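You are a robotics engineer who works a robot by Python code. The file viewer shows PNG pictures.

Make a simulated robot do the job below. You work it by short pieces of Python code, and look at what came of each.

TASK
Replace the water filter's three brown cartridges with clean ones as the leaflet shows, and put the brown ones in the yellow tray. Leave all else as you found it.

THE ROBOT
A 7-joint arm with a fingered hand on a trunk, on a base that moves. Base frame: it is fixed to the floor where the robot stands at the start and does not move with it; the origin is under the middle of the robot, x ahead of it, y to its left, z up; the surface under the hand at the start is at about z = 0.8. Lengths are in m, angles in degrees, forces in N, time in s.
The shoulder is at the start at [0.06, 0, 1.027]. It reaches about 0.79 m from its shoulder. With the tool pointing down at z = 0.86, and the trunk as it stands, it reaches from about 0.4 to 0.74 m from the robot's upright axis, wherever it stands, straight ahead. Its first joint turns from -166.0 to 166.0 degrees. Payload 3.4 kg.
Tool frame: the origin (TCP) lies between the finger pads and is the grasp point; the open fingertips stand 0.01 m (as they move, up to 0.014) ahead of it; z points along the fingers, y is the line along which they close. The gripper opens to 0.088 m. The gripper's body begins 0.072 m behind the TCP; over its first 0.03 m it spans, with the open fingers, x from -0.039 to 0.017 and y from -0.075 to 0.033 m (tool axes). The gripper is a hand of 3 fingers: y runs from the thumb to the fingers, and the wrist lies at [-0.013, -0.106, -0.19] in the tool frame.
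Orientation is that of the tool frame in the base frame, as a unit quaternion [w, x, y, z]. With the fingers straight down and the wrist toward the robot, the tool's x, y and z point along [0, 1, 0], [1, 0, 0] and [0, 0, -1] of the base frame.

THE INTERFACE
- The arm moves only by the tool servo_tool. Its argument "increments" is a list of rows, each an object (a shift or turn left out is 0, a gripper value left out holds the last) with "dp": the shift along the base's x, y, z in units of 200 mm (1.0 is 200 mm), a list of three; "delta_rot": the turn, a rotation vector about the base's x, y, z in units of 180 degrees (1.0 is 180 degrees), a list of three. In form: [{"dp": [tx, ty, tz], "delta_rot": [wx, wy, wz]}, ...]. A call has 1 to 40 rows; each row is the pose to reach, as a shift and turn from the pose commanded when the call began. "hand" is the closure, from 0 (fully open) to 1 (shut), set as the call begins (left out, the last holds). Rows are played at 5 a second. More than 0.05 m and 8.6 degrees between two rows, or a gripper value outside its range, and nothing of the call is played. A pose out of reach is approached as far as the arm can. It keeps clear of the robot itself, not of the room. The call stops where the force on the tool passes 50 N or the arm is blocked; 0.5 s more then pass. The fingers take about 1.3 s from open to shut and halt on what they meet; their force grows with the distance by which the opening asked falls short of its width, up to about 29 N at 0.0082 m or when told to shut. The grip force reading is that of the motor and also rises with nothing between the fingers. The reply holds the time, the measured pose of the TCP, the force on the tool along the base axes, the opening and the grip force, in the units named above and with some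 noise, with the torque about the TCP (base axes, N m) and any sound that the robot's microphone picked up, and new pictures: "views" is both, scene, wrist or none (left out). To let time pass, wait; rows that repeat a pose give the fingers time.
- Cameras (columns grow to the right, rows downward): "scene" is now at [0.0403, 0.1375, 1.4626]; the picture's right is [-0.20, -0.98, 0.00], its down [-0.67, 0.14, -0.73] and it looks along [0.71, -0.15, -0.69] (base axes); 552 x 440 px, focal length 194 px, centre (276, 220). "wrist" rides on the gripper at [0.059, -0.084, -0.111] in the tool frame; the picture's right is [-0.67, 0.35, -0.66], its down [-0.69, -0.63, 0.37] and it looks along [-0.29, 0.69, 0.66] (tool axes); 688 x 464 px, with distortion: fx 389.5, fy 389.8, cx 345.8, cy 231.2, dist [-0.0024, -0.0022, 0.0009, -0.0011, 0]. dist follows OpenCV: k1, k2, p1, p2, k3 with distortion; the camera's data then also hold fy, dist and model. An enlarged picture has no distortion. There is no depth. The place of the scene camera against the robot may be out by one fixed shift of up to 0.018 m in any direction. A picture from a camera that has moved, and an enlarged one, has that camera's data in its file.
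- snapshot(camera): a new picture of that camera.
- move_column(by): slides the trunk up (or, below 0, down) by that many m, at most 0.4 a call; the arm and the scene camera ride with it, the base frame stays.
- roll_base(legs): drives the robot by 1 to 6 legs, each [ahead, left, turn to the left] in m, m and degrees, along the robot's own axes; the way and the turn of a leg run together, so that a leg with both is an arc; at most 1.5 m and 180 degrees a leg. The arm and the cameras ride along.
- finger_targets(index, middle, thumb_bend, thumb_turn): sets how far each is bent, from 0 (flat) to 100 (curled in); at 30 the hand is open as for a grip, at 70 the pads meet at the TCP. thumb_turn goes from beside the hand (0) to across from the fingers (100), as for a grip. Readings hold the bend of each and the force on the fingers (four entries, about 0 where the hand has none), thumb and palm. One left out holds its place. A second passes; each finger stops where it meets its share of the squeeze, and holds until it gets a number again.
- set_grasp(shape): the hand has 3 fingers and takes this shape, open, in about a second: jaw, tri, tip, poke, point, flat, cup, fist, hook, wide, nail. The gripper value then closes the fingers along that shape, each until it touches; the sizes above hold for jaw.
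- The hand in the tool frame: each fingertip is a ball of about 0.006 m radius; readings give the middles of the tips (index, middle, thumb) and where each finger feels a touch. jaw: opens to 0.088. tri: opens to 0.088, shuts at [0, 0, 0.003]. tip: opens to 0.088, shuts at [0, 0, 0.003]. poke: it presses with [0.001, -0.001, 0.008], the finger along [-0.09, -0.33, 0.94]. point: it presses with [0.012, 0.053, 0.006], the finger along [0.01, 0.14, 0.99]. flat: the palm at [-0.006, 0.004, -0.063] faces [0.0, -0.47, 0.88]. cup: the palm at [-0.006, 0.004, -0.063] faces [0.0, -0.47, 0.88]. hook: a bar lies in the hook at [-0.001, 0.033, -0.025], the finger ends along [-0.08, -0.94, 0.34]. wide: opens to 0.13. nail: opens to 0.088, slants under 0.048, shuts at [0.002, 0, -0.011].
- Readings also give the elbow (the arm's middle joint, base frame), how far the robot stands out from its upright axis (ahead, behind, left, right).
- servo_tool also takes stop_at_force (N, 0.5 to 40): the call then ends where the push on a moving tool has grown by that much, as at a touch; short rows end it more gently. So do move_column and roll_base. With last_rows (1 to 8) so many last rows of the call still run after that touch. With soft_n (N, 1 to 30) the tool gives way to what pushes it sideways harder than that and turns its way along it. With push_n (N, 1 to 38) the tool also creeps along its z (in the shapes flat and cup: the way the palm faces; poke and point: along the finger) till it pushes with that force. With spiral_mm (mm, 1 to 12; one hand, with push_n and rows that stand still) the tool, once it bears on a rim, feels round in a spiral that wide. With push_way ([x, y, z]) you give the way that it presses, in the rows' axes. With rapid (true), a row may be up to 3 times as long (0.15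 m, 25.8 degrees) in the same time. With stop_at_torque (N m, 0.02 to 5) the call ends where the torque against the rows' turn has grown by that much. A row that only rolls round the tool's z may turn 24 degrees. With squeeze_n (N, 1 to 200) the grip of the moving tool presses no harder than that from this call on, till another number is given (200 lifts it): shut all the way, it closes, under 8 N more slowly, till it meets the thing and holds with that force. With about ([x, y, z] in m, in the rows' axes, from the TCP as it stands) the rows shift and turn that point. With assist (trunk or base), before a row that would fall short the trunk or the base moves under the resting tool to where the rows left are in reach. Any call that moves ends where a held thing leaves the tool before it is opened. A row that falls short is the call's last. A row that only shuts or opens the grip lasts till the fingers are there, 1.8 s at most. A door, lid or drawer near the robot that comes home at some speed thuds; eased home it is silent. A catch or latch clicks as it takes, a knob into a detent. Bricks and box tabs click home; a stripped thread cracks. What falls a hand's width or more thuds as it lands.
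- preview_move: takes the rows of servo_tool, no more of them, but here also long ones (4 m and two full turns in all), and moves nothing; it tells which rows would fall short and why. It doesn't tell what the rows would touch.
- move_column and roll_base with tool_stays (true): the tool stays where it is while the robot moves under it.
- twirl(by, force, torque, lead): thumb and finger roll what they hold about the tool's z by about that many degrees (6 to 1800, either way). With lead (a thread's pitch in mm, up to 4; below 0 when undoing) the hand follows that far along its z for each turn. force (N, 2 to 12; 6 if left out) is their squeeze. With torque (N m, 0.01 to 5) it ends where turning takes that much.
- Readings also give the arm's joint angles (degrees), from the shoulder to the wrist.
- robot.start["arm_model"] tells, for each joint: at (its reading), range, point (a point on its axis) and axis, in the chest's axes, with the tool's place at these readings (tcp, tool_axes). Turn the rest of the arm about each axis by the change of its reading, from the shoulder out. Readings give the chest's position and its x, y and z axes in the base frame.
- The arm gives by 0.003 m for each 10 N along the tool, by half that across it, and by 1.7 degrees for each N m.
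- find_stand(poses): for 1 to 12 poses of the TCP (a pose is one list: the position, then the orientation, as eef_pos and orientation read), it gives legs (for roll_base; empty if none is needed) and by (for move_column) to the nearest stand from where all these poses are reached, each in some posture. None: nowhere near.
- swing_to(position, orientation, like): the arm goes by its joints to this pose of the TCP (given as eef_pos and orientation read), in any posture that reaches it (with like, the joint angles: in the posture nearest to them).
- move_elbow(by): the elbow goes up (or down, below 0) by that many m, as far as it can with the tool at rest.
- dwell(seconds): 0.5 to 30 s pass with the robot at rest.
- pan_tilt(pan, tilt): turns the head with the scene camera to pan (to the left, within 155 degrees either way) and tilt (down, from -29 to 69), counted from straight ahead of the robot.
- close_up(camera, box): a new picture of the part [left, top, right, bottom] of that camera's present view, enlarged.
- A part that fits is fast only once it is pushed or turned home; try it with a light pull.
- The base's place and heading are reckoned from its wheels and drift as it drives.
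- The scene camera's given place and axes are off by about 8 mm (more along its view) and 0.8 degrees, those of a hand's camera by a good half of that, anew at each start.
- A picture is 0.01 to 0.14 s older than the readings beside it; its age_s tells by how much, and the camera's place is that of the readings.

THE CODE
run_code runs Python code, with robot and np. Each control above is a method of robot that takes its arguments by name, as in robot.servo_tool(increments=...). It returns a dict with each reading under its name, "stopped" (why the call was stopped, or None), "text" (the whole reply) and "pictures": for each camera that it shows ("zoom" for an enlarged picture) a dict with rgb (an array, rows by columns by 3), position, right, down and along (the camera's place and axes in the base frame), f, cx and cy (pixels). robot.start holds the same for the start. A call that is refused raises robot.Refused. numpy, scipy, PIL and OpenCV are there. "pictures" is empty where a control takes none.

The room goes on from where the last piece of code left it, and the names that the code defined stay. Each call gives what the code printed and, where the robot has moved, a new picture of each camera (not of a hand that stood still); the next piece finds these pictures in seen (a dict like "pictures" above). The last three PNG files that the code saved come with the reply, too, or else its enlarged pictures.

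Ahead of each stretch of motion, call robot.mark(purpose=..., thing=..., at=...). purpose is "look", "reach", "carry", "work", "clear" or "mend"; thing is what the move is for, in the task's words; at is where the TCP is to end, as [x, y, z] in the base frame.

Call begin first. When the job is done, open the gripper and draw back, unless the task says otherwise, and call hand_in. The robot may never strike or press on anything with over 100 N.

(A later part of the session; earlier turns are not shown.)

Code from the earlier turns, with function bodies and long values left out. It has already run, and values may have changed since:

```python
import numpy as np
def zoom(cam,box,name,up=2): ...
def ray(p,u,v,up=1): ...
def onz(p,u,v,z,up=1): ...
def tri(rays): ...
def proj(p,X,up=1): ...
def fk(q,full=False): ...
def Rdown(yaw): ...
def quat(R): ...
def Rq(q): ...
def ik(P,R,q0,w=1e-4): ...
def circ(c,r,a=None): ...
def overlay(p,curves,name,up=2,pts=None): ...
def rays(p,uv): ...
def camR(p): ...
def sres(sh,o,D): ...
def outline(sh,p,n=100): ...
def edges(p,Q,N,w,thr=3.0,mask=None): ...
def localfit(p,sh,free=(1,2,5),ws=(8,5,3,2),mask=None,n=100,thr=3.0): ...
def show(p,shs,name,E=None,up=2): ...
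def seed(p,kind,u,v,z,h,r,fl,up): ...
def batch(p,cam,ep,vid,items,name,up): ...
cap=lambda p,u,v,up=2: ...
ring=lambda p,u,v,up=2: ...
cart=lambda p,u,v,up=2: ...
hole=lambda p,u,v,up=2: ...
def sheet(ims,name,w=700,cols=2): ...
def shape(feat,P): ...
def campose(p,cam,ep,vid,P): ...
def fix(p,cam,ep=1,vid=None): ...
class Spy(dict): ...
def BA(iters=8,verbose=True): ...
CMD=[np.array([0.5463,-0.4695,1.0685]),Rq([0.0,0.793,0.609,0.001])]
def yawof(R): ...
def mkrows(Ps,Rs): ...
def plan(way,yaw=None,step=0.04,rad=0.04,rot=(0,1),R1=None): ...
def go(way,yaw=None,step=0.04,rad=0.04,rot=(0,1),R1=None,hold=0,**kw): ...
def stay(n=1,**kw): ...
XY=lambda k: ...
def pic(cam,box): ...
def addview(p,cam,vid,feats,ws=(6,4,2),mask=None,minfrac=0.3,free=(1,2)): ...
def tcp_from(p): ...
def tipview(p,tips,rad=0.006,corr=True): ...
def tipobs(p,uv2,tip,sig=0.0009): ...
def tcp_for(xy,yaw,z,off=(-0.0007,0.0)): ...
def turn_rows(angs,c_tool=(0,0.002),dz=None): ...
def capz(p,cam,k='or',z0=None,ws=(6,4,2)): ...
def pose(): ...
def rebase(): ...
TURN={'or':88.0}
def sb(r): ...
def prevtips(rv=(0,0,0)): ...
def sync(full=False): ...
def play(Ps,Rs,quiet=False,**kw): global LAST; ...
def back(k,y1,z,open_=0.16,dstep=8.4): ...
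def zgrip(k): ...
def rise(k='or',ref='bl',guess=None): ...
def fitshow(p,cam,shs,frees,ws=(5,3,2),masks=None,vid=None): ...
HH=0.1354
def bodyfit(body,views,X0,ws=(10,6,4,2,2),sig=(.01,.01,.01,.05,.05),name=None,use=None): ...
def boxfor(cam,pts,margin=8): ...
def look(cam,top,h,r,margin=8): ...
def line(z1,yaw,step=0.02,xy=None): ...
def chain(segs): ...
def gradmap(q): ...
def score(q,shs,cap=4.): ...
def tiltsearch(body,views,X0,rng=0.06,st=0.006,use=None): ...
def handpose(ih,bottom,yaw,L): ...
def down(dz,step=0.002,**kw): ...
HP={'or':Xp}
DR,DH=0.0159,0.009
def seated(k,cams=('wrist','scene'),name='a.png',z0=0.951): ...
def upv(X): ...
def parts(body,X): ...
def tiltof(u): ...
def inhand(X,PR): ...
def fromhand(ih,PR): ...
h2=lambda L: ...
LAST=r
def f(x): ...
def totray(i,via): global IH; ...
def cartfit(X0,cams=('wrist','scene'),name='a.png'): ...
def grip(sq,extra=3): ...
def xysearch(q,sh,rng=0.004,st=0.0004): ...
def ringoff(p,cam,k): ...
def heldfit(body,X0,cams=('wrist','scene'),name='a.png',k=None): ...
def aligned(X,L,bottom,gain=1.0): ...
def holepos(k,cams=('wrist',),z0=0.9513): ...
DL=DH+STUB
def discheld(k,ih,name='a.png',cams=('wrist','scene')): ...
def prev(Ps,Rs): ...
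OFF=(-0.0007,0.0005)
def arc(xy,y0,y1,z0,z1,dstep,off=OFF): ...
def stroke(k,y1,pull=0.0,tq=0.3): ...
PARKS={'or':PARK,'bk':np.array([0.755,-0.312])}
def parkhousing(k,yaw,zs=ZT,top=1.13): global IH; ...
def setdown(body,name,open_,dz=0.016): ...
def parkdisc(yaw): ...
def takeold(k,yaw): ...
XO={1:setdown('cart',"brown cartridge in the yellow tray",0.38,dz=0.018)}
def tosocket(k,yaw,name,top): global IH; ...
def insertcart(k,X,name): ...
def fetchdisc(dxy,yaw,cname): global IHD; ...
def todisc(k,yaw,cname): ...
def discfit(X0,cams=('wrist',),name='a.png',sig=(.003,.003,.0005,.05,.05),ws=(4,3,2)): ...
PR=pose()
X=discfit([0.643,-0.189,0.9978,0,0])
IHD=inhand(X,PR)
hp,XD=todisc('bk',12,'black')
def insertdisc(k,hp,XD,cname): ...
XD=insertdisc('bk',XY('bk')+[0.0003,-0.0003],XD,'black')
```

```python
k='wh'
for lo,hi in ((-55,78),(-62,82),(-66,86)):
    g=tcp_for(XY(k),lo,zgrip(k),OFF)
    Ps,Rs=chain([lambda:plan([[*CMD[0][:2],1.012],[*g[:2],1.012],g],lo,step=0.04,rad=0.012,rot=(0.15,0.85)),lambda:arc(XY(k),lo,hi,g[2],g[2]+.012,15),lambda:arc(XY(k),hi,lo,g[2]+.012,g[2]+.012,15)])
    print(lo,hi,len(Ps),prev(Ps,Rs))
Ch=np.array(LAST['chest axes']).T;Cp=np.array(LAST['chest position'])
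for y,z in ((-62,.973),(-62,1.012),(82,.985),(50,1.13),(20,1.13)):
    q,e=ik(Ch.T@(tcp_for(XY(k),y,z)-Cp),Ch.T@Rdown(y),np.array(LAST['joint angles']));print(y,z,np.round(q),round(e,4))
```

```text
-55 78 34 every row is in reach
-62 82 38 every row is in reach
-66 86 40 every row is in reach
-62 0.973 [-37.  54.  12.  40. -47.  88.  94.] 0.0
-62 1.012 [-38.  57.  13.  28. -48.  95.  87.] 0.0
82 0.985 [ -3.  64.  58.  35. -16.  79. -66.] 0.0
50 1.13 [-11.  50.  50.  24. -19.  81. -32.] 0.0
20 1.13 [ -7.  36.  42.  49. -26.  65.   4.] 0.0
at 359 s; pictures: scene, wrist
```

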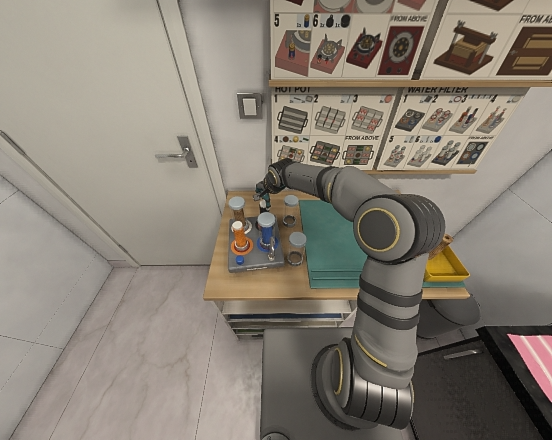

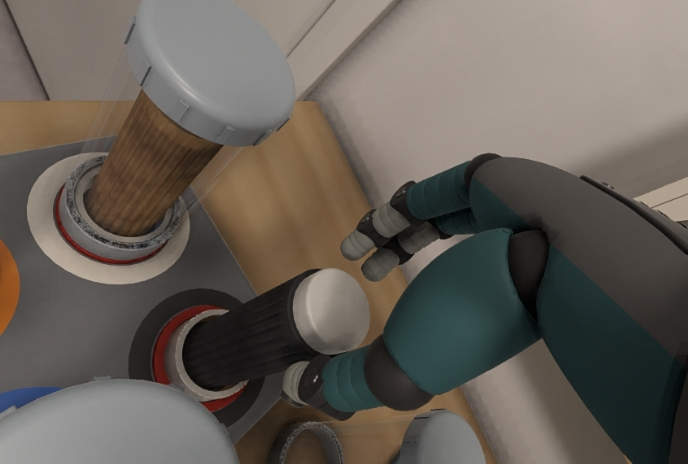

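```python
LO_,HI_=-62,80
g=tcp_for(XY(k),LO_,zgrip(k),OFF)
robot.mark(purpose="reach", thing="housing over the brown cartridge on the white ring", at=[float(v) for v in g])
r=go([[*CMD[0][:2],1.012],[*g[:2],1.012],[*g[:2],0.997]],LO_,step=0.03,rad=0.012,rot=(0.2,0.9),hand=0.16,hold=1)
PR=pose();print(PR[0],g)
assert np.hypot(*(PR[0]-g)[:2])<0.004
r=go([g],LO_,step=0.012)
robot.mark(purpose="work", thing="housing on the white ring", at=[float(v) for v in tcp_for(XY(k),HI_,zgrip(k)+0.005,OFF)])
for i in range(4):
    if i: r=back(k,LO_,zgrip(k))
    r=grip(18)
    r=stroke(k,HI_)
    if r['stopped']: break
print(TURN,TURN[k]/120);p=rise(k)
```

```text
t 362.4 stop  | pos [0.7506, -0.1041, 0.9973] yaw -61.8 z-ax [0.003 0.003] | F [-0.6, -0.1, 0.4] mean None M [-0.02, 0.02, -0.02] | w 0.076 ff [0.0, 0.0, 0.0] touch None
[ 0.749  -0.1071  0.9978] [ 0.7494 -0.1041  0.9732]
t 363.7 stop  | pos [0.7502, -0.1053, 0.9727] yaw -61.8 z-ax [0.003 0.003] | F [1.8, -0.1, -0.8] mean None M [0.03, -0.01, 0.01] | w 0.076 ff [0.1, 0.0, 0.1] touch None
t 366.2 stop  | pos [0.7499, -0.1045, 0.9724] yaw -61.8 z-ax [0.001 0.004] | F [-1.1, 0.2, 0.2] mean [0.12, -0.32, 0.05] M [0.03, 0.0, -0.05] | w 0.0512 ff [10.5, 6.4, 16.6] touch [[0.005, 0.0271, 0.0036], [-0.0092, 0.0271, 0.0027], [-0.0005, -0.0294, 0.0035]]
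t 370.5 stop  | pos [0.7507, -0.1051, 0.9736] yaw 80.1 z-ax [-0.002  0.   ] | F [1.6, 2.5, -0.6] mean None M [0.0, -0.03, -0.05] | w 0.0484 ff [11.6, 8.1, 16.0] touch [[0.0043, 0.0277, 0.003], [-0.0089, 0.0278, 0.0029], [0.0011, -0.0284, 0.0036]]
t 375.7 stop  | pos [0.7486, -0.104, 0.9733] yaw -62.0 z-ax [0.004 0.001] | F [0.7, 0.7, -0.3] mean None M [-0.02, -0.02, -0.01] | w 0.0747 ff [0.2, 0.0, 0.0] touch None
t 377.7 stop  | pos [0.7497, -0.1051, 0.9728] yaw -62.0 z-ax [ 0.002 -0.001] | F [1.5, -1.2, -0.8] mean [0.22, -0.6, -0.03] M [0.0, 0.02, 0.05] | w 0.0491 ff [12.2, 6.5, 16.8] touch [[0.0052, 0.0272, 0.003], [-0.009, 0.0261, 0.0035], [-0.0003, -0.0291, 0.0025]]
t 382.0 stop  | pos [0.7503, -0.1044, 0.9756] yaw 80.2 z-ax [-0.002  0.004] | F [2.4, 6.3, -1.2] mean None M [0.05, -0.01, -0.03] | w 0.0472 ff [13.9, 8.4, 15.2] touch [[0.0055, 0.0282, 0.0028], [-0.0087, 0.0267, 0.0034], [-0.0001, -0.0283, 0.003]]
t 388.1 stop  | pos [0.7505, -0.1037, 0.975] yaw -62.1 z-ax [0.001 0.004] | F [-0.6, 0.8, 0.0] mean None M [0.0, 0.02, 0.01] | w 0.0741 ff [0.1, 0.0, 0.0] touch None
t 389.9 stop  | pos [0.7506, -0.1035, 0.9747] yaw -61.9 z-ax [0.001 0.002] | F [1.4, 0.8, -0.7] mean [0.37, -0.38, 0.07] M [0.01, 0.04, 0.04] | w 0.0476 ff [12.4, 5.7, 16.9] touch [[0.0056, 0.0276, 0.0037], [-0.0082, 0.0265, 0.0026], [-0.0001, -0.0277, 0.0036]]
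t 394.2 stop  | pos [0.7482, -0.1047, 0.9764] yaw 80.5 z-ax [-0.004  0.004] | F [-2.8, 2.1, -2.9] mean None M [-0.02, 0.02, -0.05] | w 0.0463 ff [12.8, 6.7, 17.2] touch [[0.005, 0.0277, 0.0027], [-0.009, 0.0274, 0.0041], [-0.0002, -0.0285, 0.0033]]
t 400.1 stop  | pos [0.7488, -0.1044, 0.976] yaw -62.0 z-ax [ 0.002 -0.001] | F [-0.6, 1.4, 0.1] mean None M [-0.02, 0.01, 0.02] | w 0.0745 ff [0.0, 0.0, 0.0] touch None
t 401.9 stop  | pos [0.7491, -0.1048, 0.9762] yaw -62.0 z-ax [ 0.002 -0.001] | F [-0.2, -2.4, 0.3] mean [-0.01, -0.76, -0.09] M [-0.01, 0.0, 0.04] | w 0.0484 ff [11.2, 6.4, 16.4] touch [[0.0056, 0.0287, 0.0026], [-0.0079, 0.0276, 0.0023], [0.0002, -0.0276, 0.0035]]
t 406.2 stop  | pos [0.7505, -0.1058, 0.9784] yaw 80.0 z-ax [-0.002  0.   ] | F [0.5, 4.4, -2.1] mean None M [0.07, 0.0, -0.06] | w 0.0491 ff [12.9, 7.6, 16.5] touch [[0.0046, 0.0287, 0.0042], [-0.0082, 0.0271, 0.0041], [-0.0006, -0.0278, 0.0033]]
{'or': 1168.0, 'bk': 1125.0, 'wh': 568.0} 4.733333333333333
{'cap_wh': (4.63, 88), 'cap_bl': (-0.28, 92), 'ring_bl': (-0.27, 77)}
at 406 s; pictures: scene, wrist, 913_zoom.png
```

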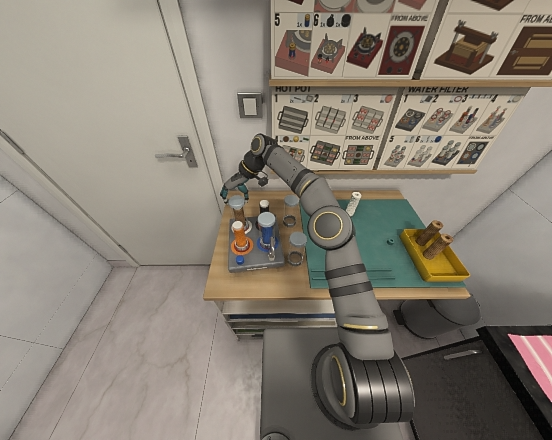

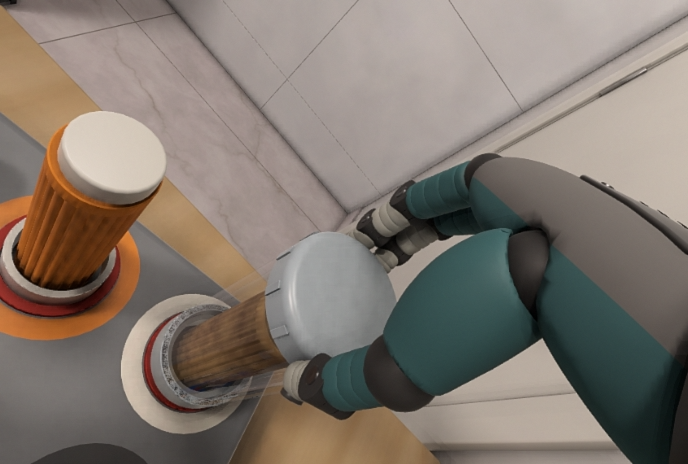

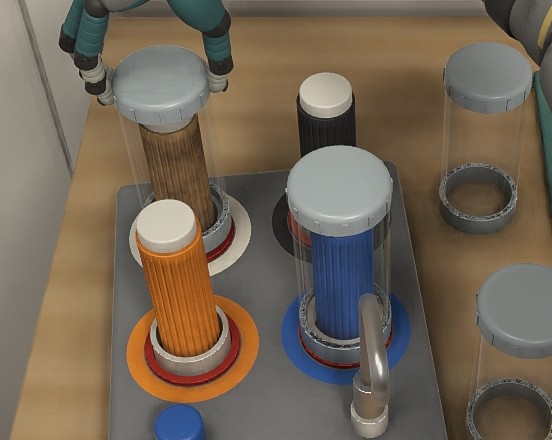

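```python
robot.mark(purpose="work", thing="housing on the white ring", at=[float(v) for v in tcp_for(XY(k),64,0.986,OFF)])
for i in range(3):
    r=back(k,LO_,zgrip(k))
    r=grip(18)
    r=stroke(k,HI_)
    if r['stopped']: break
else:
    r=back(k,LO_,zgrip(k))
    r=grip(18)
    r=stroke(k,64,pull=0.0035)
print(TURN,TURN[k]/120,pose()[0],CMD[0])
PR=pose();X=heldfit('housing',[*XY(k),PR[0][2]+0.006,0,0],cams=('wrist',),k=k);IH=inhand(X,PR);print(IH)
```

```text
t 412.2 stop  | pos [0.7503, -0.1058, 0.9789] yaw -61.9 z-ax [0.001 0.002] | F [-0.4, -0.1, -0.4] mean None M [0.01, -0.01, -0.01] | w 0.0763 ff [0.0, 0.1, 0.0] touch None
t 414.0 stop  | pos [0.7506, -0.1054, 0.9787] yaw -61.8 z-ax [0.003 0.003] | F [1.0, -0.3, 0.1] mean [0.0, -0.2, 0.25] M [0.02, -0.02, 0.01] | w 0.0506 ff [9.4, 5.6, 14.5] touch [[0.0039, 0.0284, 0.0038], [-0.0082, 0.0269, 0.0027], [-0.0004, -0.028, 0.0033]]
t 418.4 stop  | pos [0.7478, -0.1035, 0.9796] yaw 80.2 z-ax [-0.004  0.   ] | F [0.4, 2.9, -1.9] mean None M [0.07, -0.01, -0.02] | w 0.0474 ff [10.9, 8.0, 15.4] touch [[0.0052, 0.0276, 0.0047], [-0.0082, 0.0268, 0.0049], [0.0004, -0.0285, 0.003]]
t 423.5 stop  | pos [0.7503, -0.1044, 0.9787] yaw -62.0 z-ax [ 0.002 -0.001] | F [0.4, 0.2, 0.6] mean None M [-0.02, 0.0, -0.01] | w 0.0761 ff [0.1, 0.0, 0.0] touch None
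t 426.1 stop  | pos [0.7504, -0.1043, 0.9787] yaw -61.8 z-ax [ 0.003 -0.003] | F [-0.4, -1.5, 0.9] mean [0.17, 0.35, -0.38] M [0.02, -0.01, 0.02] | w 0.05 ff [9.6, 6.6, 16.4] touch [[0.0034, 0.0272, 0.0039], [-0.0096, 0.027, 0.0029], [0.0002, -0.0281, 0.0038]]
t 430.5 stop  | pos [0.7483, -0.1052, 0.9803] yaw 80.2 z-ax [-0.002  0.002] | F [0.1, 3.1, -0.2] mean None M [0.07, 0.0, -0.01] | w 0.0497 ff [11.4, 8.2, 15.5] touch [[0.0034, 0.028, 0.0044], [-0.0089, 0.026, 0.0034], [0.0003, -0.0272, 0.0029]]
t 435.7 stop  | pos [0.75, -0.103, 0.9807] yaw -61.9 z-ax [0.001 0.002] | F [0.4, -0.4, 0.4] mean None M [0.05, 0.01, -0.01] | w 0.0765 ff [0.1, 0.0, 0.0] touch None
t 438.2 stop  | pos [0.7503, -0.1032, 0.9804] yaw -61.9 z-ax [0.001 0.002] | F [-0.2, -0.4, 0.2] mean [0.35, -0.43, -0.06] M [-0.02, -0.02, -0.02] | w 0.05 ff [10.8, 6.0, 16.3] touch [[0.005, 0.0279, 0.0028], [-0.0076, 0.0266, 0.0032], [0.0, -0.028, 0.0031]]
t 442.4 stop  | pos [0.748, -0.1047, 0.9808] yaw 80.1 z-ax [0. 0.] | F [-0.8, 2.0, -1.9] mean None M [0.05, -0.04, -0.01] | w 0.049 ff [11.7, 6.7, 15.9] touch [[0.005, 0.0274, 0.004], [-0.0079, 0.0271, 0.0026], [-0.0002, -0.028, 0.0026]]
t 447.7 stop  | pos [0.7499, -0.1042, 0.9795] yaw -62.1 z-ax [0.007 0.004] | F [-1.7, 0.5, -0.2] mean None M [0.01, 0.0, 0.04] | w 0.0742 ff [0.0, 0.1, 0.0] touch None
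t 449.7 stop  | pos [0.7502, -0.104, 0.9792] yaw -61.9 z-ax [0.007 0.004] | F [-0.1, 0.3, 0.9] mean [0.26, -0.52, -0.09] M [-0.01, 0.0, -0.01] | w 0.051 ff [10.2, 7.2, 16.4] touch [[0.0042, 0.0265, 0.0035], [-0.0086, 0.0266, 0.0047], [0.0006, -0.0277, 0.003]]
t 454.3 stop  | pos [0.7464, -0.1045, 0.986] yaw 64.2 z-ax [-0.002  0.   ] | F [1.2, -0.4, 1.0] mean None M [0.0, -0.01, -0.01] | w 0.0505 ff [9.3, 8.0, 17.3] touch [[0.004, 0.0264, 0.0035], [-0.0091, 0.0277, 0.0046], [-0.0008, -0.0289, 0.0028]]
{'or': 1168.0, 'bk': 1125.0, 'wh': 1120.0} 9.333333333333334 [ 0.7463 -0.1052  0.9854] [ 0.7481 -0.105   0.986 ]
  ring offset wrist [-1.22  0.31] 82 0.27
housing top [ 0.7485 -0.1069  0.9931] tilt deg [-0.26  0.42] bottom [ 0.7491 -0.1079  0.8577] inliers [49, 70, 70]
(array([-0.0026, -0.0006, -0.0076]), array([ 0.0086, -0.0002, -1.    ]))
at 454 s; pictures: scene, wrist, a.png
```

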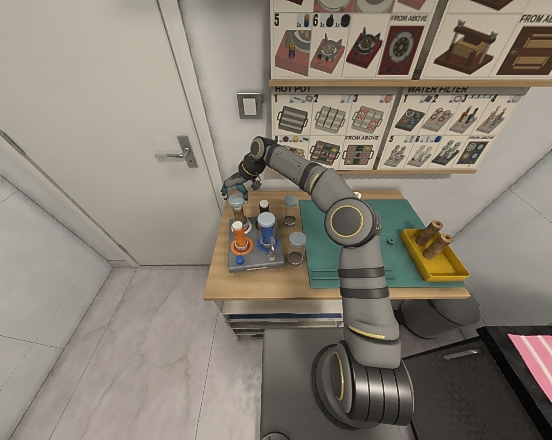

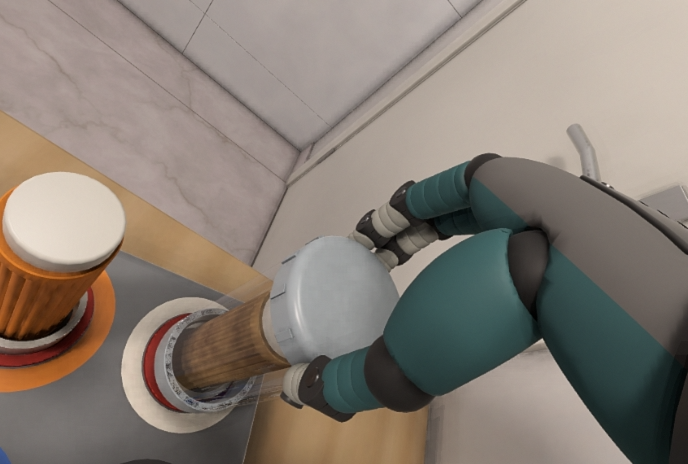

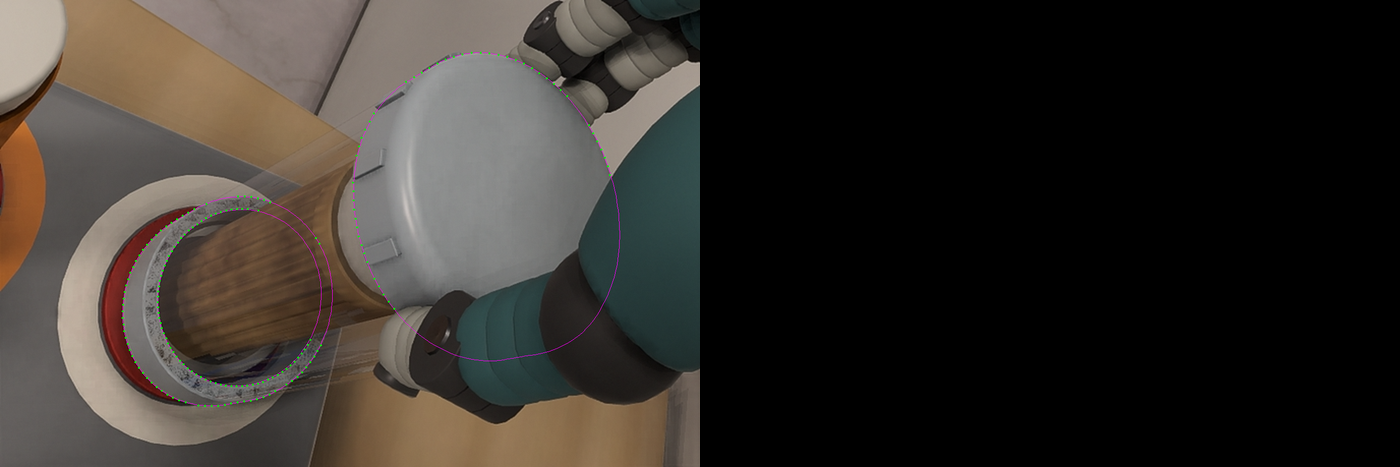

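```python
PARKS['wh']=np.array([0.66,-0.405])
def planpart(ih,L,way,yaw,**kw):
    b=ih[0]-L*ih[1]/np.linalg.norm(ih[1]);keep=CMD[0].copy();_,R1=handpose(ih,way[-1],yaw,L)
    CMD[0]=keep+CMD[1]@b
    try: Ps,Rs=plan(way,R1=R1,**kw)
    finally: CMD[0]=keep
    return [P-R@b for P,R in zip(Ps,Rs)],Rs
IH=(np.array([-0.0018,-0.0006,-0.0068]),np.array([0.003,0,-1.]))
o=XY('wh');pk=PARKS['wh']
Ps,Rs=planpart(IH,HH,[[*o,0.87],[*o,1.0],[*pk,1.0],[*pk,0.8096+0.008]],-15,step=0.022,rad=0.022,rot=(0.02,0.5))
t=prev(Ps,Rs);print(len(Ps),t);assert t.startswith('every')
print(np.c_[np.array(Ps),[yawof(R) for R in Rs]][:10])
for P,R in list(zip(Ps,Rs))[:10]: print(np.round(ik(Ch.T@(P-Cp),Ch.T@R,np.array(LAST['joint angles']))[0][3]),end=' ')
```

```text
31 every row is in reach
[[ 0.7477 -0.1042  0.9924 64.    ]
 [ 0.7473 -0.1033  1.0074 61.6164]
 [ 0.7475 -0.1032  1.0288 55.9411]
 [ 0.7477 -0.1031  1.0502 50.2658]
 [ 0.7479 -0.103   1.0716 44.5905]
 [ 0.7481 -0.1029  1.0931 38.9152]
 [ 0.748  -0.1038  1.1144 33.2399]
 [ 0.744  -0.1179  1.128  27.5647]
 [ 0.7382 -0.1384  1.1286 21.8894]
 [ 0.7323 -0.1589  1.1286 16.2141]]
56.0 56.0 57.0 56.0 55.0 53.0 49.0 51.0 57.0 62.0
at 454 s; pictures: scene, wrist
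```

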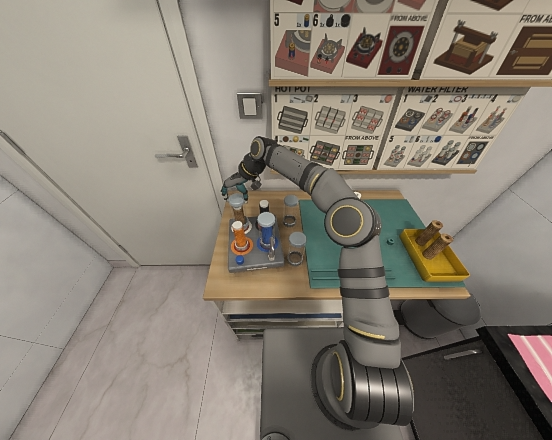

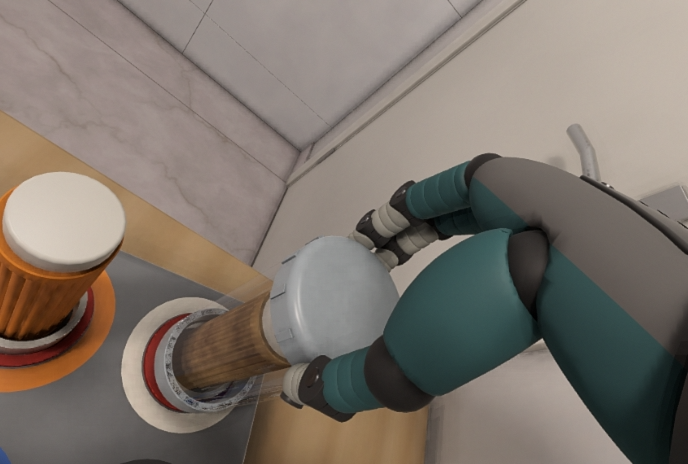

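```python
robot.mark(purpose="carry", thing="housing from the white ring", at=[float(Ps[-1][0]),float(Ps[-1][1]),float(Ps[-1][2]-0.008)])
r=play(Ps,Rs)
PR=pose();X=heldfit('housing',fromhand(IH,PR),cams=('wrist',),name=None);IH=inhand(X,PR)
if np.hypot(*X[3:])>0.025:
    P1,R1=aligned(X,HH,[*(X[:2]-HH*upv(X)[:2]),0.8096+0.005]);r=play([P1],[R1])
HP['wh']=setdown('housing',"housing from the white ring",0.16)
g=tcp_for(XY('wh'),18,0.9605,(0,0))
robot.mark(purpose="reach", thing="disc on the brown cartridge at the white ring", at=[float(v) for v in g])
r=go([[*CMD[0][:2],1.025],[*g[:2],1.025],[*g[:2],0.98]],18,step=0.035,rad=0.025,rot=(0.2,0.9),hold=1)
PR=pose();XD=discheld('wh',inhand(np.r_[XY('wh'),0.9605,0,0],PR),name='b.png',cams=('wrist',));print(PR[0],CMD[0])
```

```text
t 460.9 stop  | pos [0.6629, -0.4022, 0.9454] yaw -14.6 z-ax [0.    0.003] | F [0.6, 0.2, -1.3] mean None M [0.0, -0.02, -0.05] | w 0.0504 ff [9.4, 7.6, 16.7] touch [[0.004, 0.0275, 0.0032], [-0.0086, 0.0264, 0.0023], [-0.0016, -0.0287, 0.0029]]
housing top [ 0.6613 -0.4031  0.953 ] tilt deg [-0.27  0.54] bottom [ 0.6619 -0.4044  0.8176] inliers [48, 99, 99]
t 462.6 stop stopped in row 6: the force on the tool changed by as much as was aske | pos [0.6619, -0.4025, 0.9382] yaw -14.6 z-ax [0.    0.003] | F [0.8, -0.4, -1.6] mean None M [0.0, 0.0, 0.01] | w 0.0504 ff [9.4, 8.2, 17.1] touch [[0.0038, 0.026, 0.0033], [-0.0077, 0.0267, 0.0028], [-0.0012, -0.0292, 0.0026]]
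rest [ 0.6598 -0.4046  0.9462 -0.0039  0.0104]
t 463.9 stop  | pos [0.6615, -0.403, 0.938] yaw -14.6 z-ax [0.    0.003] | F [0.6, -0.4, -0.3] mean [0.05, -0.11, 0.13] M [-0.03, 0.01, 0.0] | w 0.0746 ff [0.0, 0.0, 0.0] touch None
housing top [ 0.6597 -0.4063  0.9461] tilt deg [-0.2   0.13] bottom [ 0.6602 -0.4066  0.8107] inliers [50, 96, 100]
t 467.4 stop  | pos [0.7477, -0.1051, 0.9792] yaw 18.2 z-ax [0. 0.] | F [0.5, -0.7, -0.2] mean None M [-0.01, -0.03, 0.0] | w 0.0746 ff [0.0, 0.1, 0.0] touch None
  ring offset wrist [-0.17  1.35] 83 0.14
disc top [ 0.749  -0.1048  0.9601] tilt deg [0.08 0.01] bottom [ 0.749  -0.1048  0.9601] inliers [100]
  stub end [ 0.749  -0.1048  0.9415]
[ 0.7482 -0.1043  0.978 ] [ 0.749  -0.1049  0.98  ]
at 467 s; pictures: scene, wrist, a.png, b.png
```

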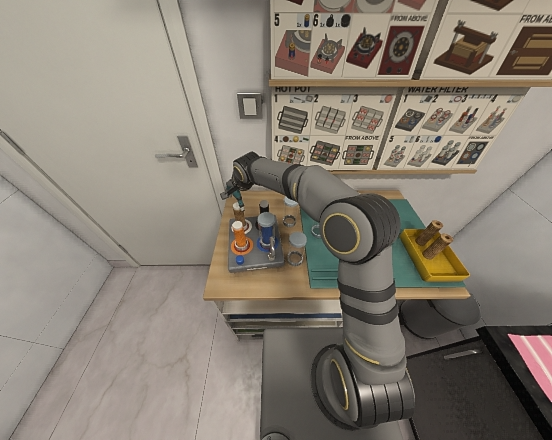

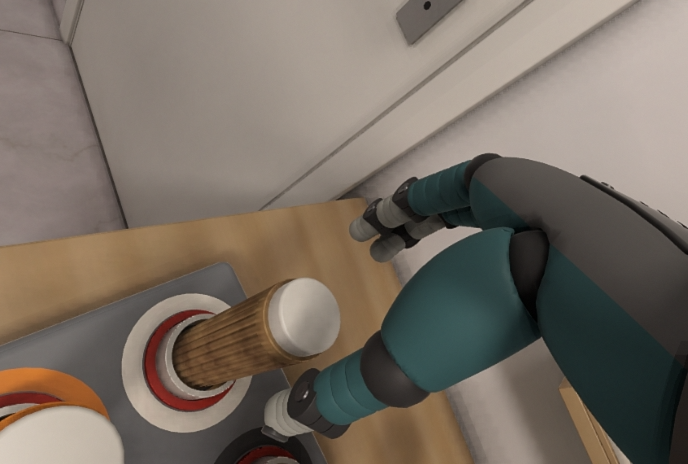

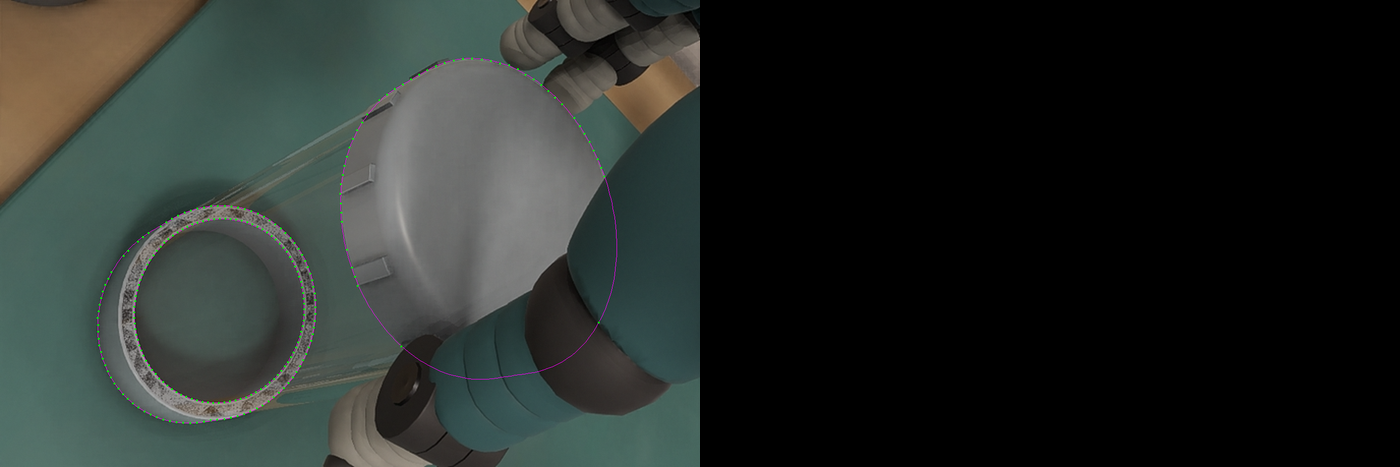

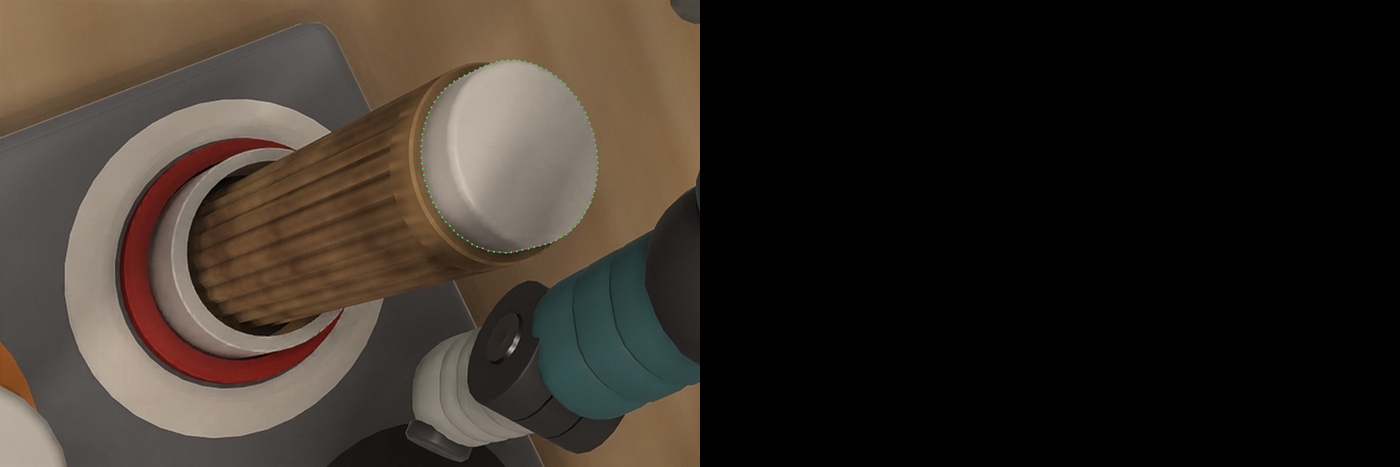

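```python
g=CMD[0]+[0.0006,0.0004,-0.0192]
r=go([g],step=0.008,hand=0.5,hold=1);print(pose()[0],r['fingertips'])
r=stay(8,hand=1.0,squeeze_n=5)
assert r['finger forces'][4]>3 and r['gripper_width']>0.02
PR=pose();X=discfit([*XY('wh'),0.9605,0,0],name=None);IHD=inhand(X,PR);print(IHD)
robot.mark(purpose="carry", thing="disc from the white ring", at=[*map(float,XY('bl')),0.998])
r=go([[*CMD[0][:2],CMD[0][2]+0.016]],step=0.005)
XD=discheld('wh',IHD,cams=('wrist',),name=None);IHD=inhand(XD,pose());print(IHD)
assert XD[2]>0.972 and np.hypot(*XD[3:])<0.1
XD=parkdisc(12)
```

```text
t 469.0 stop  | pos [0.7495, -0.104, 0.9592] yaw 18.2 z-ax [-0.001 -0.002] | F [0.3, 0.4, 0.8] mean None M [-0.02, -0.03, 0.03] | w 0.043 ff [0.1, 0.1, 0.0] touch None
[ 0.749  -0.1069  0.9594] [[0.0051, 0.0284, 0.0039], [-0.0102, 0.0283, 0.0024], [-0.0004, -0.0295, 0.0038]]
t 471.3 stop  | pos [0.7497, -0.1039, 0.9597] yaw 18.2 z-ax [0. 0.] | F [0.1, 0.3, 0.6] mean [0.18, 0.05, 0.5] M [0.01, -0.01, -0.01] | w 0.0239 ff [3.9, 0.8, 4.5] touch [[0.0048, 0.0152, 0.0051], [-0.0075, 0.0129, 0.0027], [-0.0001, -0.0161, 0.0029]]
disc top [ 0.7487 -0.1065  0.9615] tilt deg [0.57 1.17] bottom [ 0.7487 -0.1065  0.9615] inliers [64]
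(array([ 0.0004, -0.0003, -0.0016]), array([ 0.0158,  0.0143, -0.9998]))
t 472.8 stop  | pos [0.7489, -0.1027, 0.9755] yaw 18.2 z-ax [-0.001 -0.002] | F [1.1, -0.8, 0.7] mean None M [0.01, 0.02, 0.01] | w 0.0239 ff [3.6, 0.6, 4.2] touch [[0.0054, 0.014, 0.0037], [-0.0065, 0.0135, 0.0026], [-0.0001, -0.0161, 0.0029]]
  ring offset wrist [-0.5 -0.2] 83 0.16
disc top [ 0.7483 -0.103   0.9767] tilt deg [0.71 2.28] bottom [ 0.7483 -0.103   0.9767] inliers [65]
  stub end [ 0.7481 -0.1037  0.9581]
(array([ 0.001 ,  0.0001, -0.0015]), array([ 0.0335,  0.0196, -0.9992]))
t 476.2 stop  | pos [0.6435, -0.1876, 1.004] yaw 11.9 z-ax [0.002 0.006] | F [0.1, 0.3, -0.1] mean [-0.13, -0.13, -0.38] M [-0.01, 0.0, -0.05] | w 0.0247 ff [4.2, 0.8, 4.6] touch [[0.0036, 0.0139, 0.0039], [-0.0067, 0.013, 0.0027], [-0.0001, -0.016, 0.0035]]
gap 0.007099901553928256 [np.float64(1.0035246265693225), np.float64(1.005487043602821)]
t 478.4 stop stopped in row 8: the force on the tool changed by as much as was aske | pos [0.6445, -0.189, 0.9975] yaw 11.9 z-ax [0.002 0.006] | F [-0.1, 0.0, 0.7] mean None M [-0.02, -0.01, -0.02] | w 0.0246 ff [4.3, 0.9, 4.4] touch [[0.0044, 0.014, 0.0046], [-0.0076, 0.0133, 0.0027], [-0.0001, -0.017, 0.0027]]
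[ 0.6435 -0.1884  0.998   0.0133  0.033 ]
disc top [ 0.6432 -0.1894  0.9981] tilt deg [-0.6   0.07] bottom [ 0.6432 -0.1894  0.9981] inliers [64]
at 478 s; pictures: scene, wrist, a.png
```

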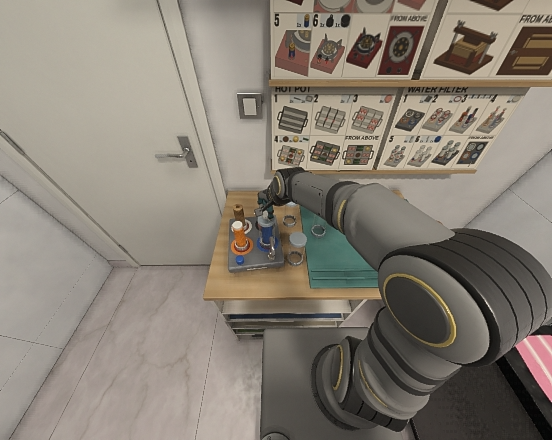

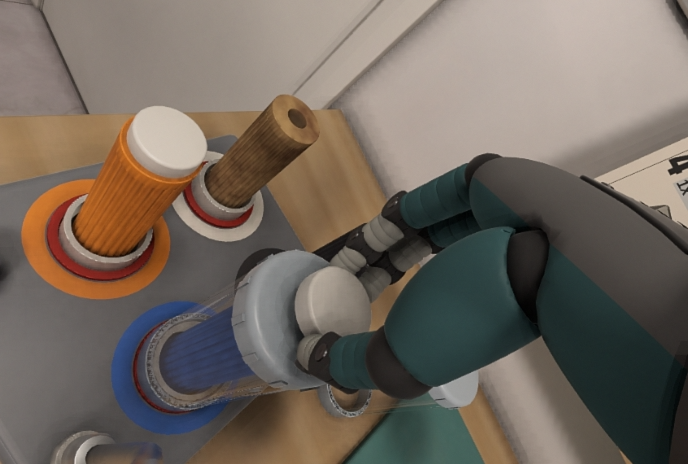

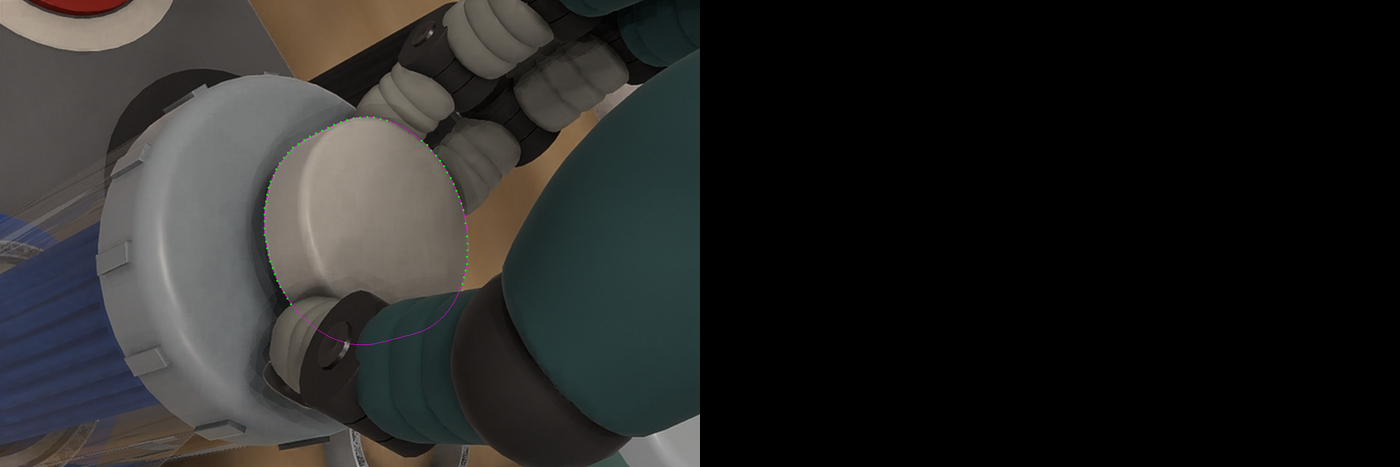

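```python
robot.mark(purpose="clear", thing="disc from the white ring", at=[float(v) for v in CMD[0]])
r=stay(1,hand=0.38)
XD=discfit(np.r_[XD[:3],0,0],name=None)
assert np.hypot(*XD[3:])<0.06
g=takeold('wh',18)
e=CMD[0]-(pose()[0]+LAST['eef_pos'])/2;print('err',e);assert np.linalg.norm(e)<0.004
r=go([g+[e[0]*.6,e[1]*.6,0]],step=0.012)
r=grip(18)
robot.mark(purpose="work", thing="brown cartridge at the white ring", at=[float(g[0]),float(g[1]),float(g[2]+0.036)])
Ps=[CMD[0]+[0,0,z] for z in (0.002,0.006,0.011,0.016,0.021,0.026,0.031,0.036)]
r=play(Ps,[CMD[1]]*len(Ps),stop_at_force=6)
PR=pose();X=heldfit('cart',[PR[0][0],PR[0][1],PR[0][2]+0.008,0,0],cams=('wrist',),name='a.png');IH=inhand(X,PR);print(IH)
```

```text
t 479.9 stop  | pos [0.6444, -0.1891, 0.9972] yaw 11.9 z-ax [0.002 0.006] | F [-0.3, -0.6, 0.6] mean [-0.02, 0.15, 0.58] M [0.03, -0.01, 0.0] | w 0.0539 ff [0.1, 0.1, 0.1] touch None
disc top [ 0.6425 -0.1896  0.9987] tilt deg [ 0.02 -0.31] bottom [ 0.6425 -0.1896  0.9987] inliers [92]
t 482.6 stop  | pos [0.7513, -0.104, 0.9664] yaw 18.0 z-ax [-0.001  0.006] | F [0.3, 0.5, 0.6] mean None M [0.01, 0.0, 0.01] | w 0.0542 ff [0.1, 0.0, 0.0] touch None
  ring offset wrist [-0.4   0.88] 83 0.34
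  hole wrist [ 0.7486 -0.1049] off [-0.35 -0.05] 98 0.42
[ 0.7499 -0.1036  0.9651] [ 0.7488 -0.1044  0.968 ] [0.7513, -0.104, 0.9664]
err [-0.0018 -0.0006  0.0022]
t 483.7 stop  | pos [0.7486, -0.1038, 0.9431] yaw 18.1 z-ax [-0.     0.003] | F [-0.3, 0.1, -0.1] mean None M [0.0, 0.01, 0.0] | w 0.0542 ff [0.0, 0.1, 0.0] touch None
t 486.1 stop  | pos [0.7485, -0.1038, 0.9429] yaw 18.1 z-ax [-0.     0.003] | F [-0.2, 0.1, 1.0] mean [0.37, -0.04, -0.27] M [-0.04, -0.01, 0.0] | w 0.0267 ff [11.9, 4.9, 15.8] touch [[0.0043, 0.0159, 0.0028], [-0.0078, 0.0147, 0.0029], [0.0, -0.0181, 0.0021]]
t 488.2 stop  | pos [0.7483, -0.1043, 0.9795] yaw 18.1 z-ax [0.001 0.004] | F [0.1, -0.5, -1.3] mean None M [0.01, 0.0, -0.01] | w 0.0267 ff [11.6, 5.0, 15.7] touch [[0.0035, 0.016, 0.0026], [-0.0075, 0.015, 0.003], [0.0016, -0.0182, 0.0028]]
cart top [ 0.7474 -0.1048  0.9875] tilt deg [-0.38  0.18] bottom [ 0.7481 -0.1051  0.8754] inliers [74, 92]
(array([-0.001 , -0.0002, -0.0087]), array([ 0.0087, -0.0057, -0.9999]))
at 488 s; pictures: scene, wrist, a.png
```

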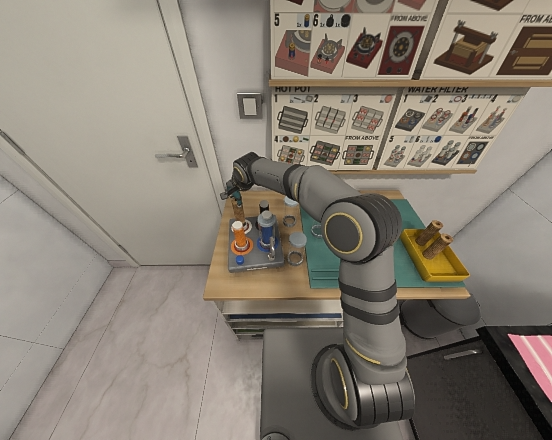

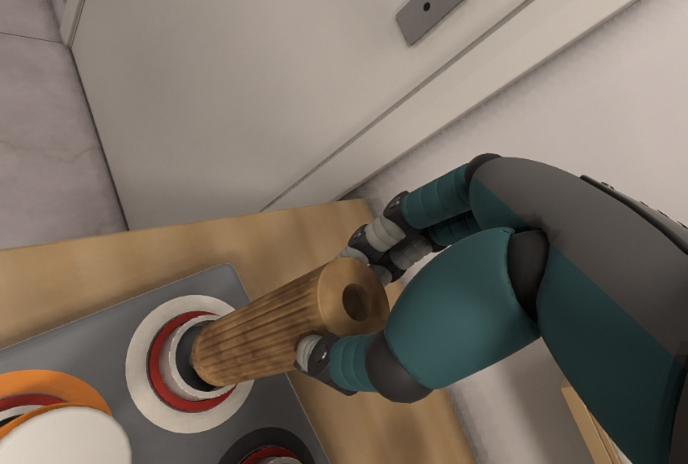

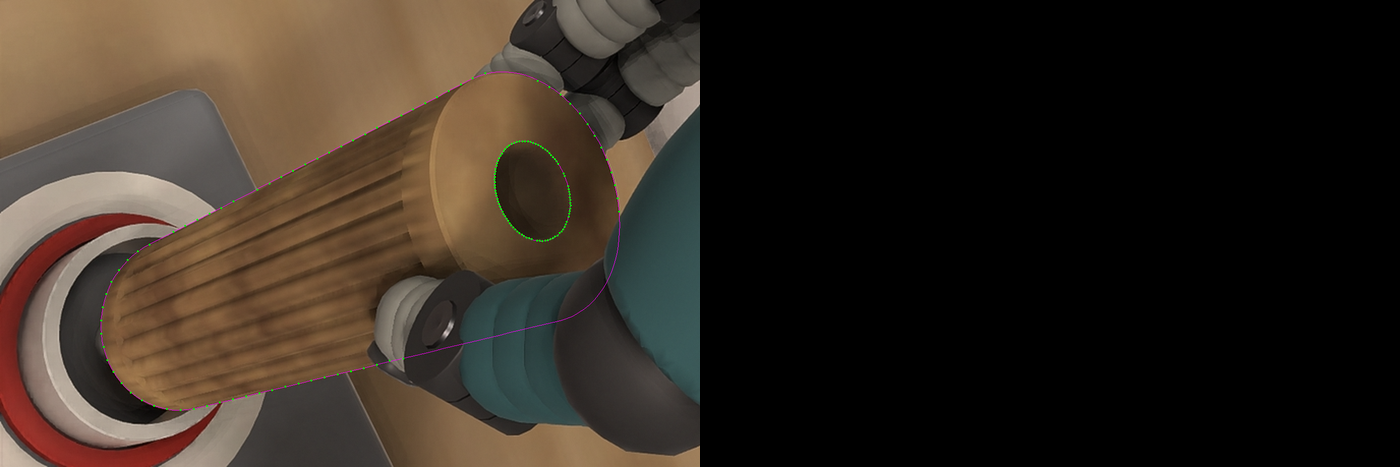

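```python
totray(2,[[*CMD[0][:2],1.13],[0.48,-0.55,1.11]])
XO[2]=setdown('cart',"brown cartridge in the yellow tray",0.38,dz=0.018)
n=XY('nwh');g=tcp_for(n,-32,0.9140,(-0.0005,0))
robot.mark(purpose="reach", thing="clean white cartridge", at=[float(v) for v in g])
r=go([[*CMD[0][:2],0.985],[*g[:2],0.985],[*g[:2],0.942]],-32,step=0.04,rad=0.025,rot=(0.15,0.9),hold=1)
X=cartfit([*n,0.9216,0,0],cams=('wrist',),name='b.png');PR=pose();print(PR[0],CMD[0])
```

```text
27 every row is in reach
fingertips at the last pose, as now bent (base frame): [[0.399, -0.759, 0.924], [0.388, -0.765, 0.924], [0.377, -0.725, 0.926]]
t 494.7 stop  | pos [0.3885, -0.7433, 0.9275] yaw -62.0 z-ax [0.011 0.005] | F [0.6, 0.3, -0.9] mean None M [0.01, 0.0, 0.01] | w 0.0264 ff [11.4, 4.2, 15.4] touch [[0.005, 0.016, 0.0026], [-0.0076, 0.0149, 0.0022], [0.0002, -0.0176, 0.0016]]
cart top [ 0.3874 -0.7448  0.9366] tilt deg [1.14 1.08] bottom [ 0.3852 -0.7469  0.8245] inliers [72, 91]
(array([-0.0003,  0.    , -0.0087]), array([ 0.0406, -0.0082, -0.9991]))
t 496.7 stop stopped in row 8: the force on the tool changed by as much as was aske | pos [0.3871, -0.7437, 0.9175] yaw -62.0 z-ax [0.011 0.005] | F [-0.2, -1.3, 0.0] mean None M [-0.01, 0.03, 0.0] | w 0.0258 ff [11.8, 4.7, 15.8] touch [[0.0042, 0.0161, 0.0031], [-0.0086, 0.0151, 0.0027], [0.0013, -0.0177, 0.0024]]
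rest [ 0.3857 -0.7444  0.9256  0.0217  0.0176]
t 498.1 stop  | pos [0.3871, -0.7435, 0.9172] yaw -62.0 z-ax [0.011 0.005] | F [-0.1, -0.4, -0.2] mean [-0.01, -0.01, 0.55] M [-0.01, -0.01, 0.02] | w 0.0542 ff [0.0, 0.0, 0.0] touch None
cart top [ 0.3861 -0.7457  0.9246] tilt deg [ 0.   -0.17] bottom [ 0.3861 -0.7454  0.8125] inliers [82, 91]
t 501.4 stop  | pos [0.7253, -0.5862, 0.9415] yaw -32.1 z-ax [0.004 0.005] | F [-0.3, -0.6, -1.4] mean None M [-0.01, 0.02, 0.01] | w 0.0549 ff [0.0, 0.0, 0.0] touch None
cart top [ 0.7249 -0.5889  0.9213] tilt deg [-0.  -0.1] bottom [ 0.7249 -0.5887  0.8092] inliers [90, 88]
[ 0.7253 -0.5871  0.9406] [ 0.7241 -0.5869  0.942 ]
at 501 s; pictures: scene, wrist, a.png, b.png
```

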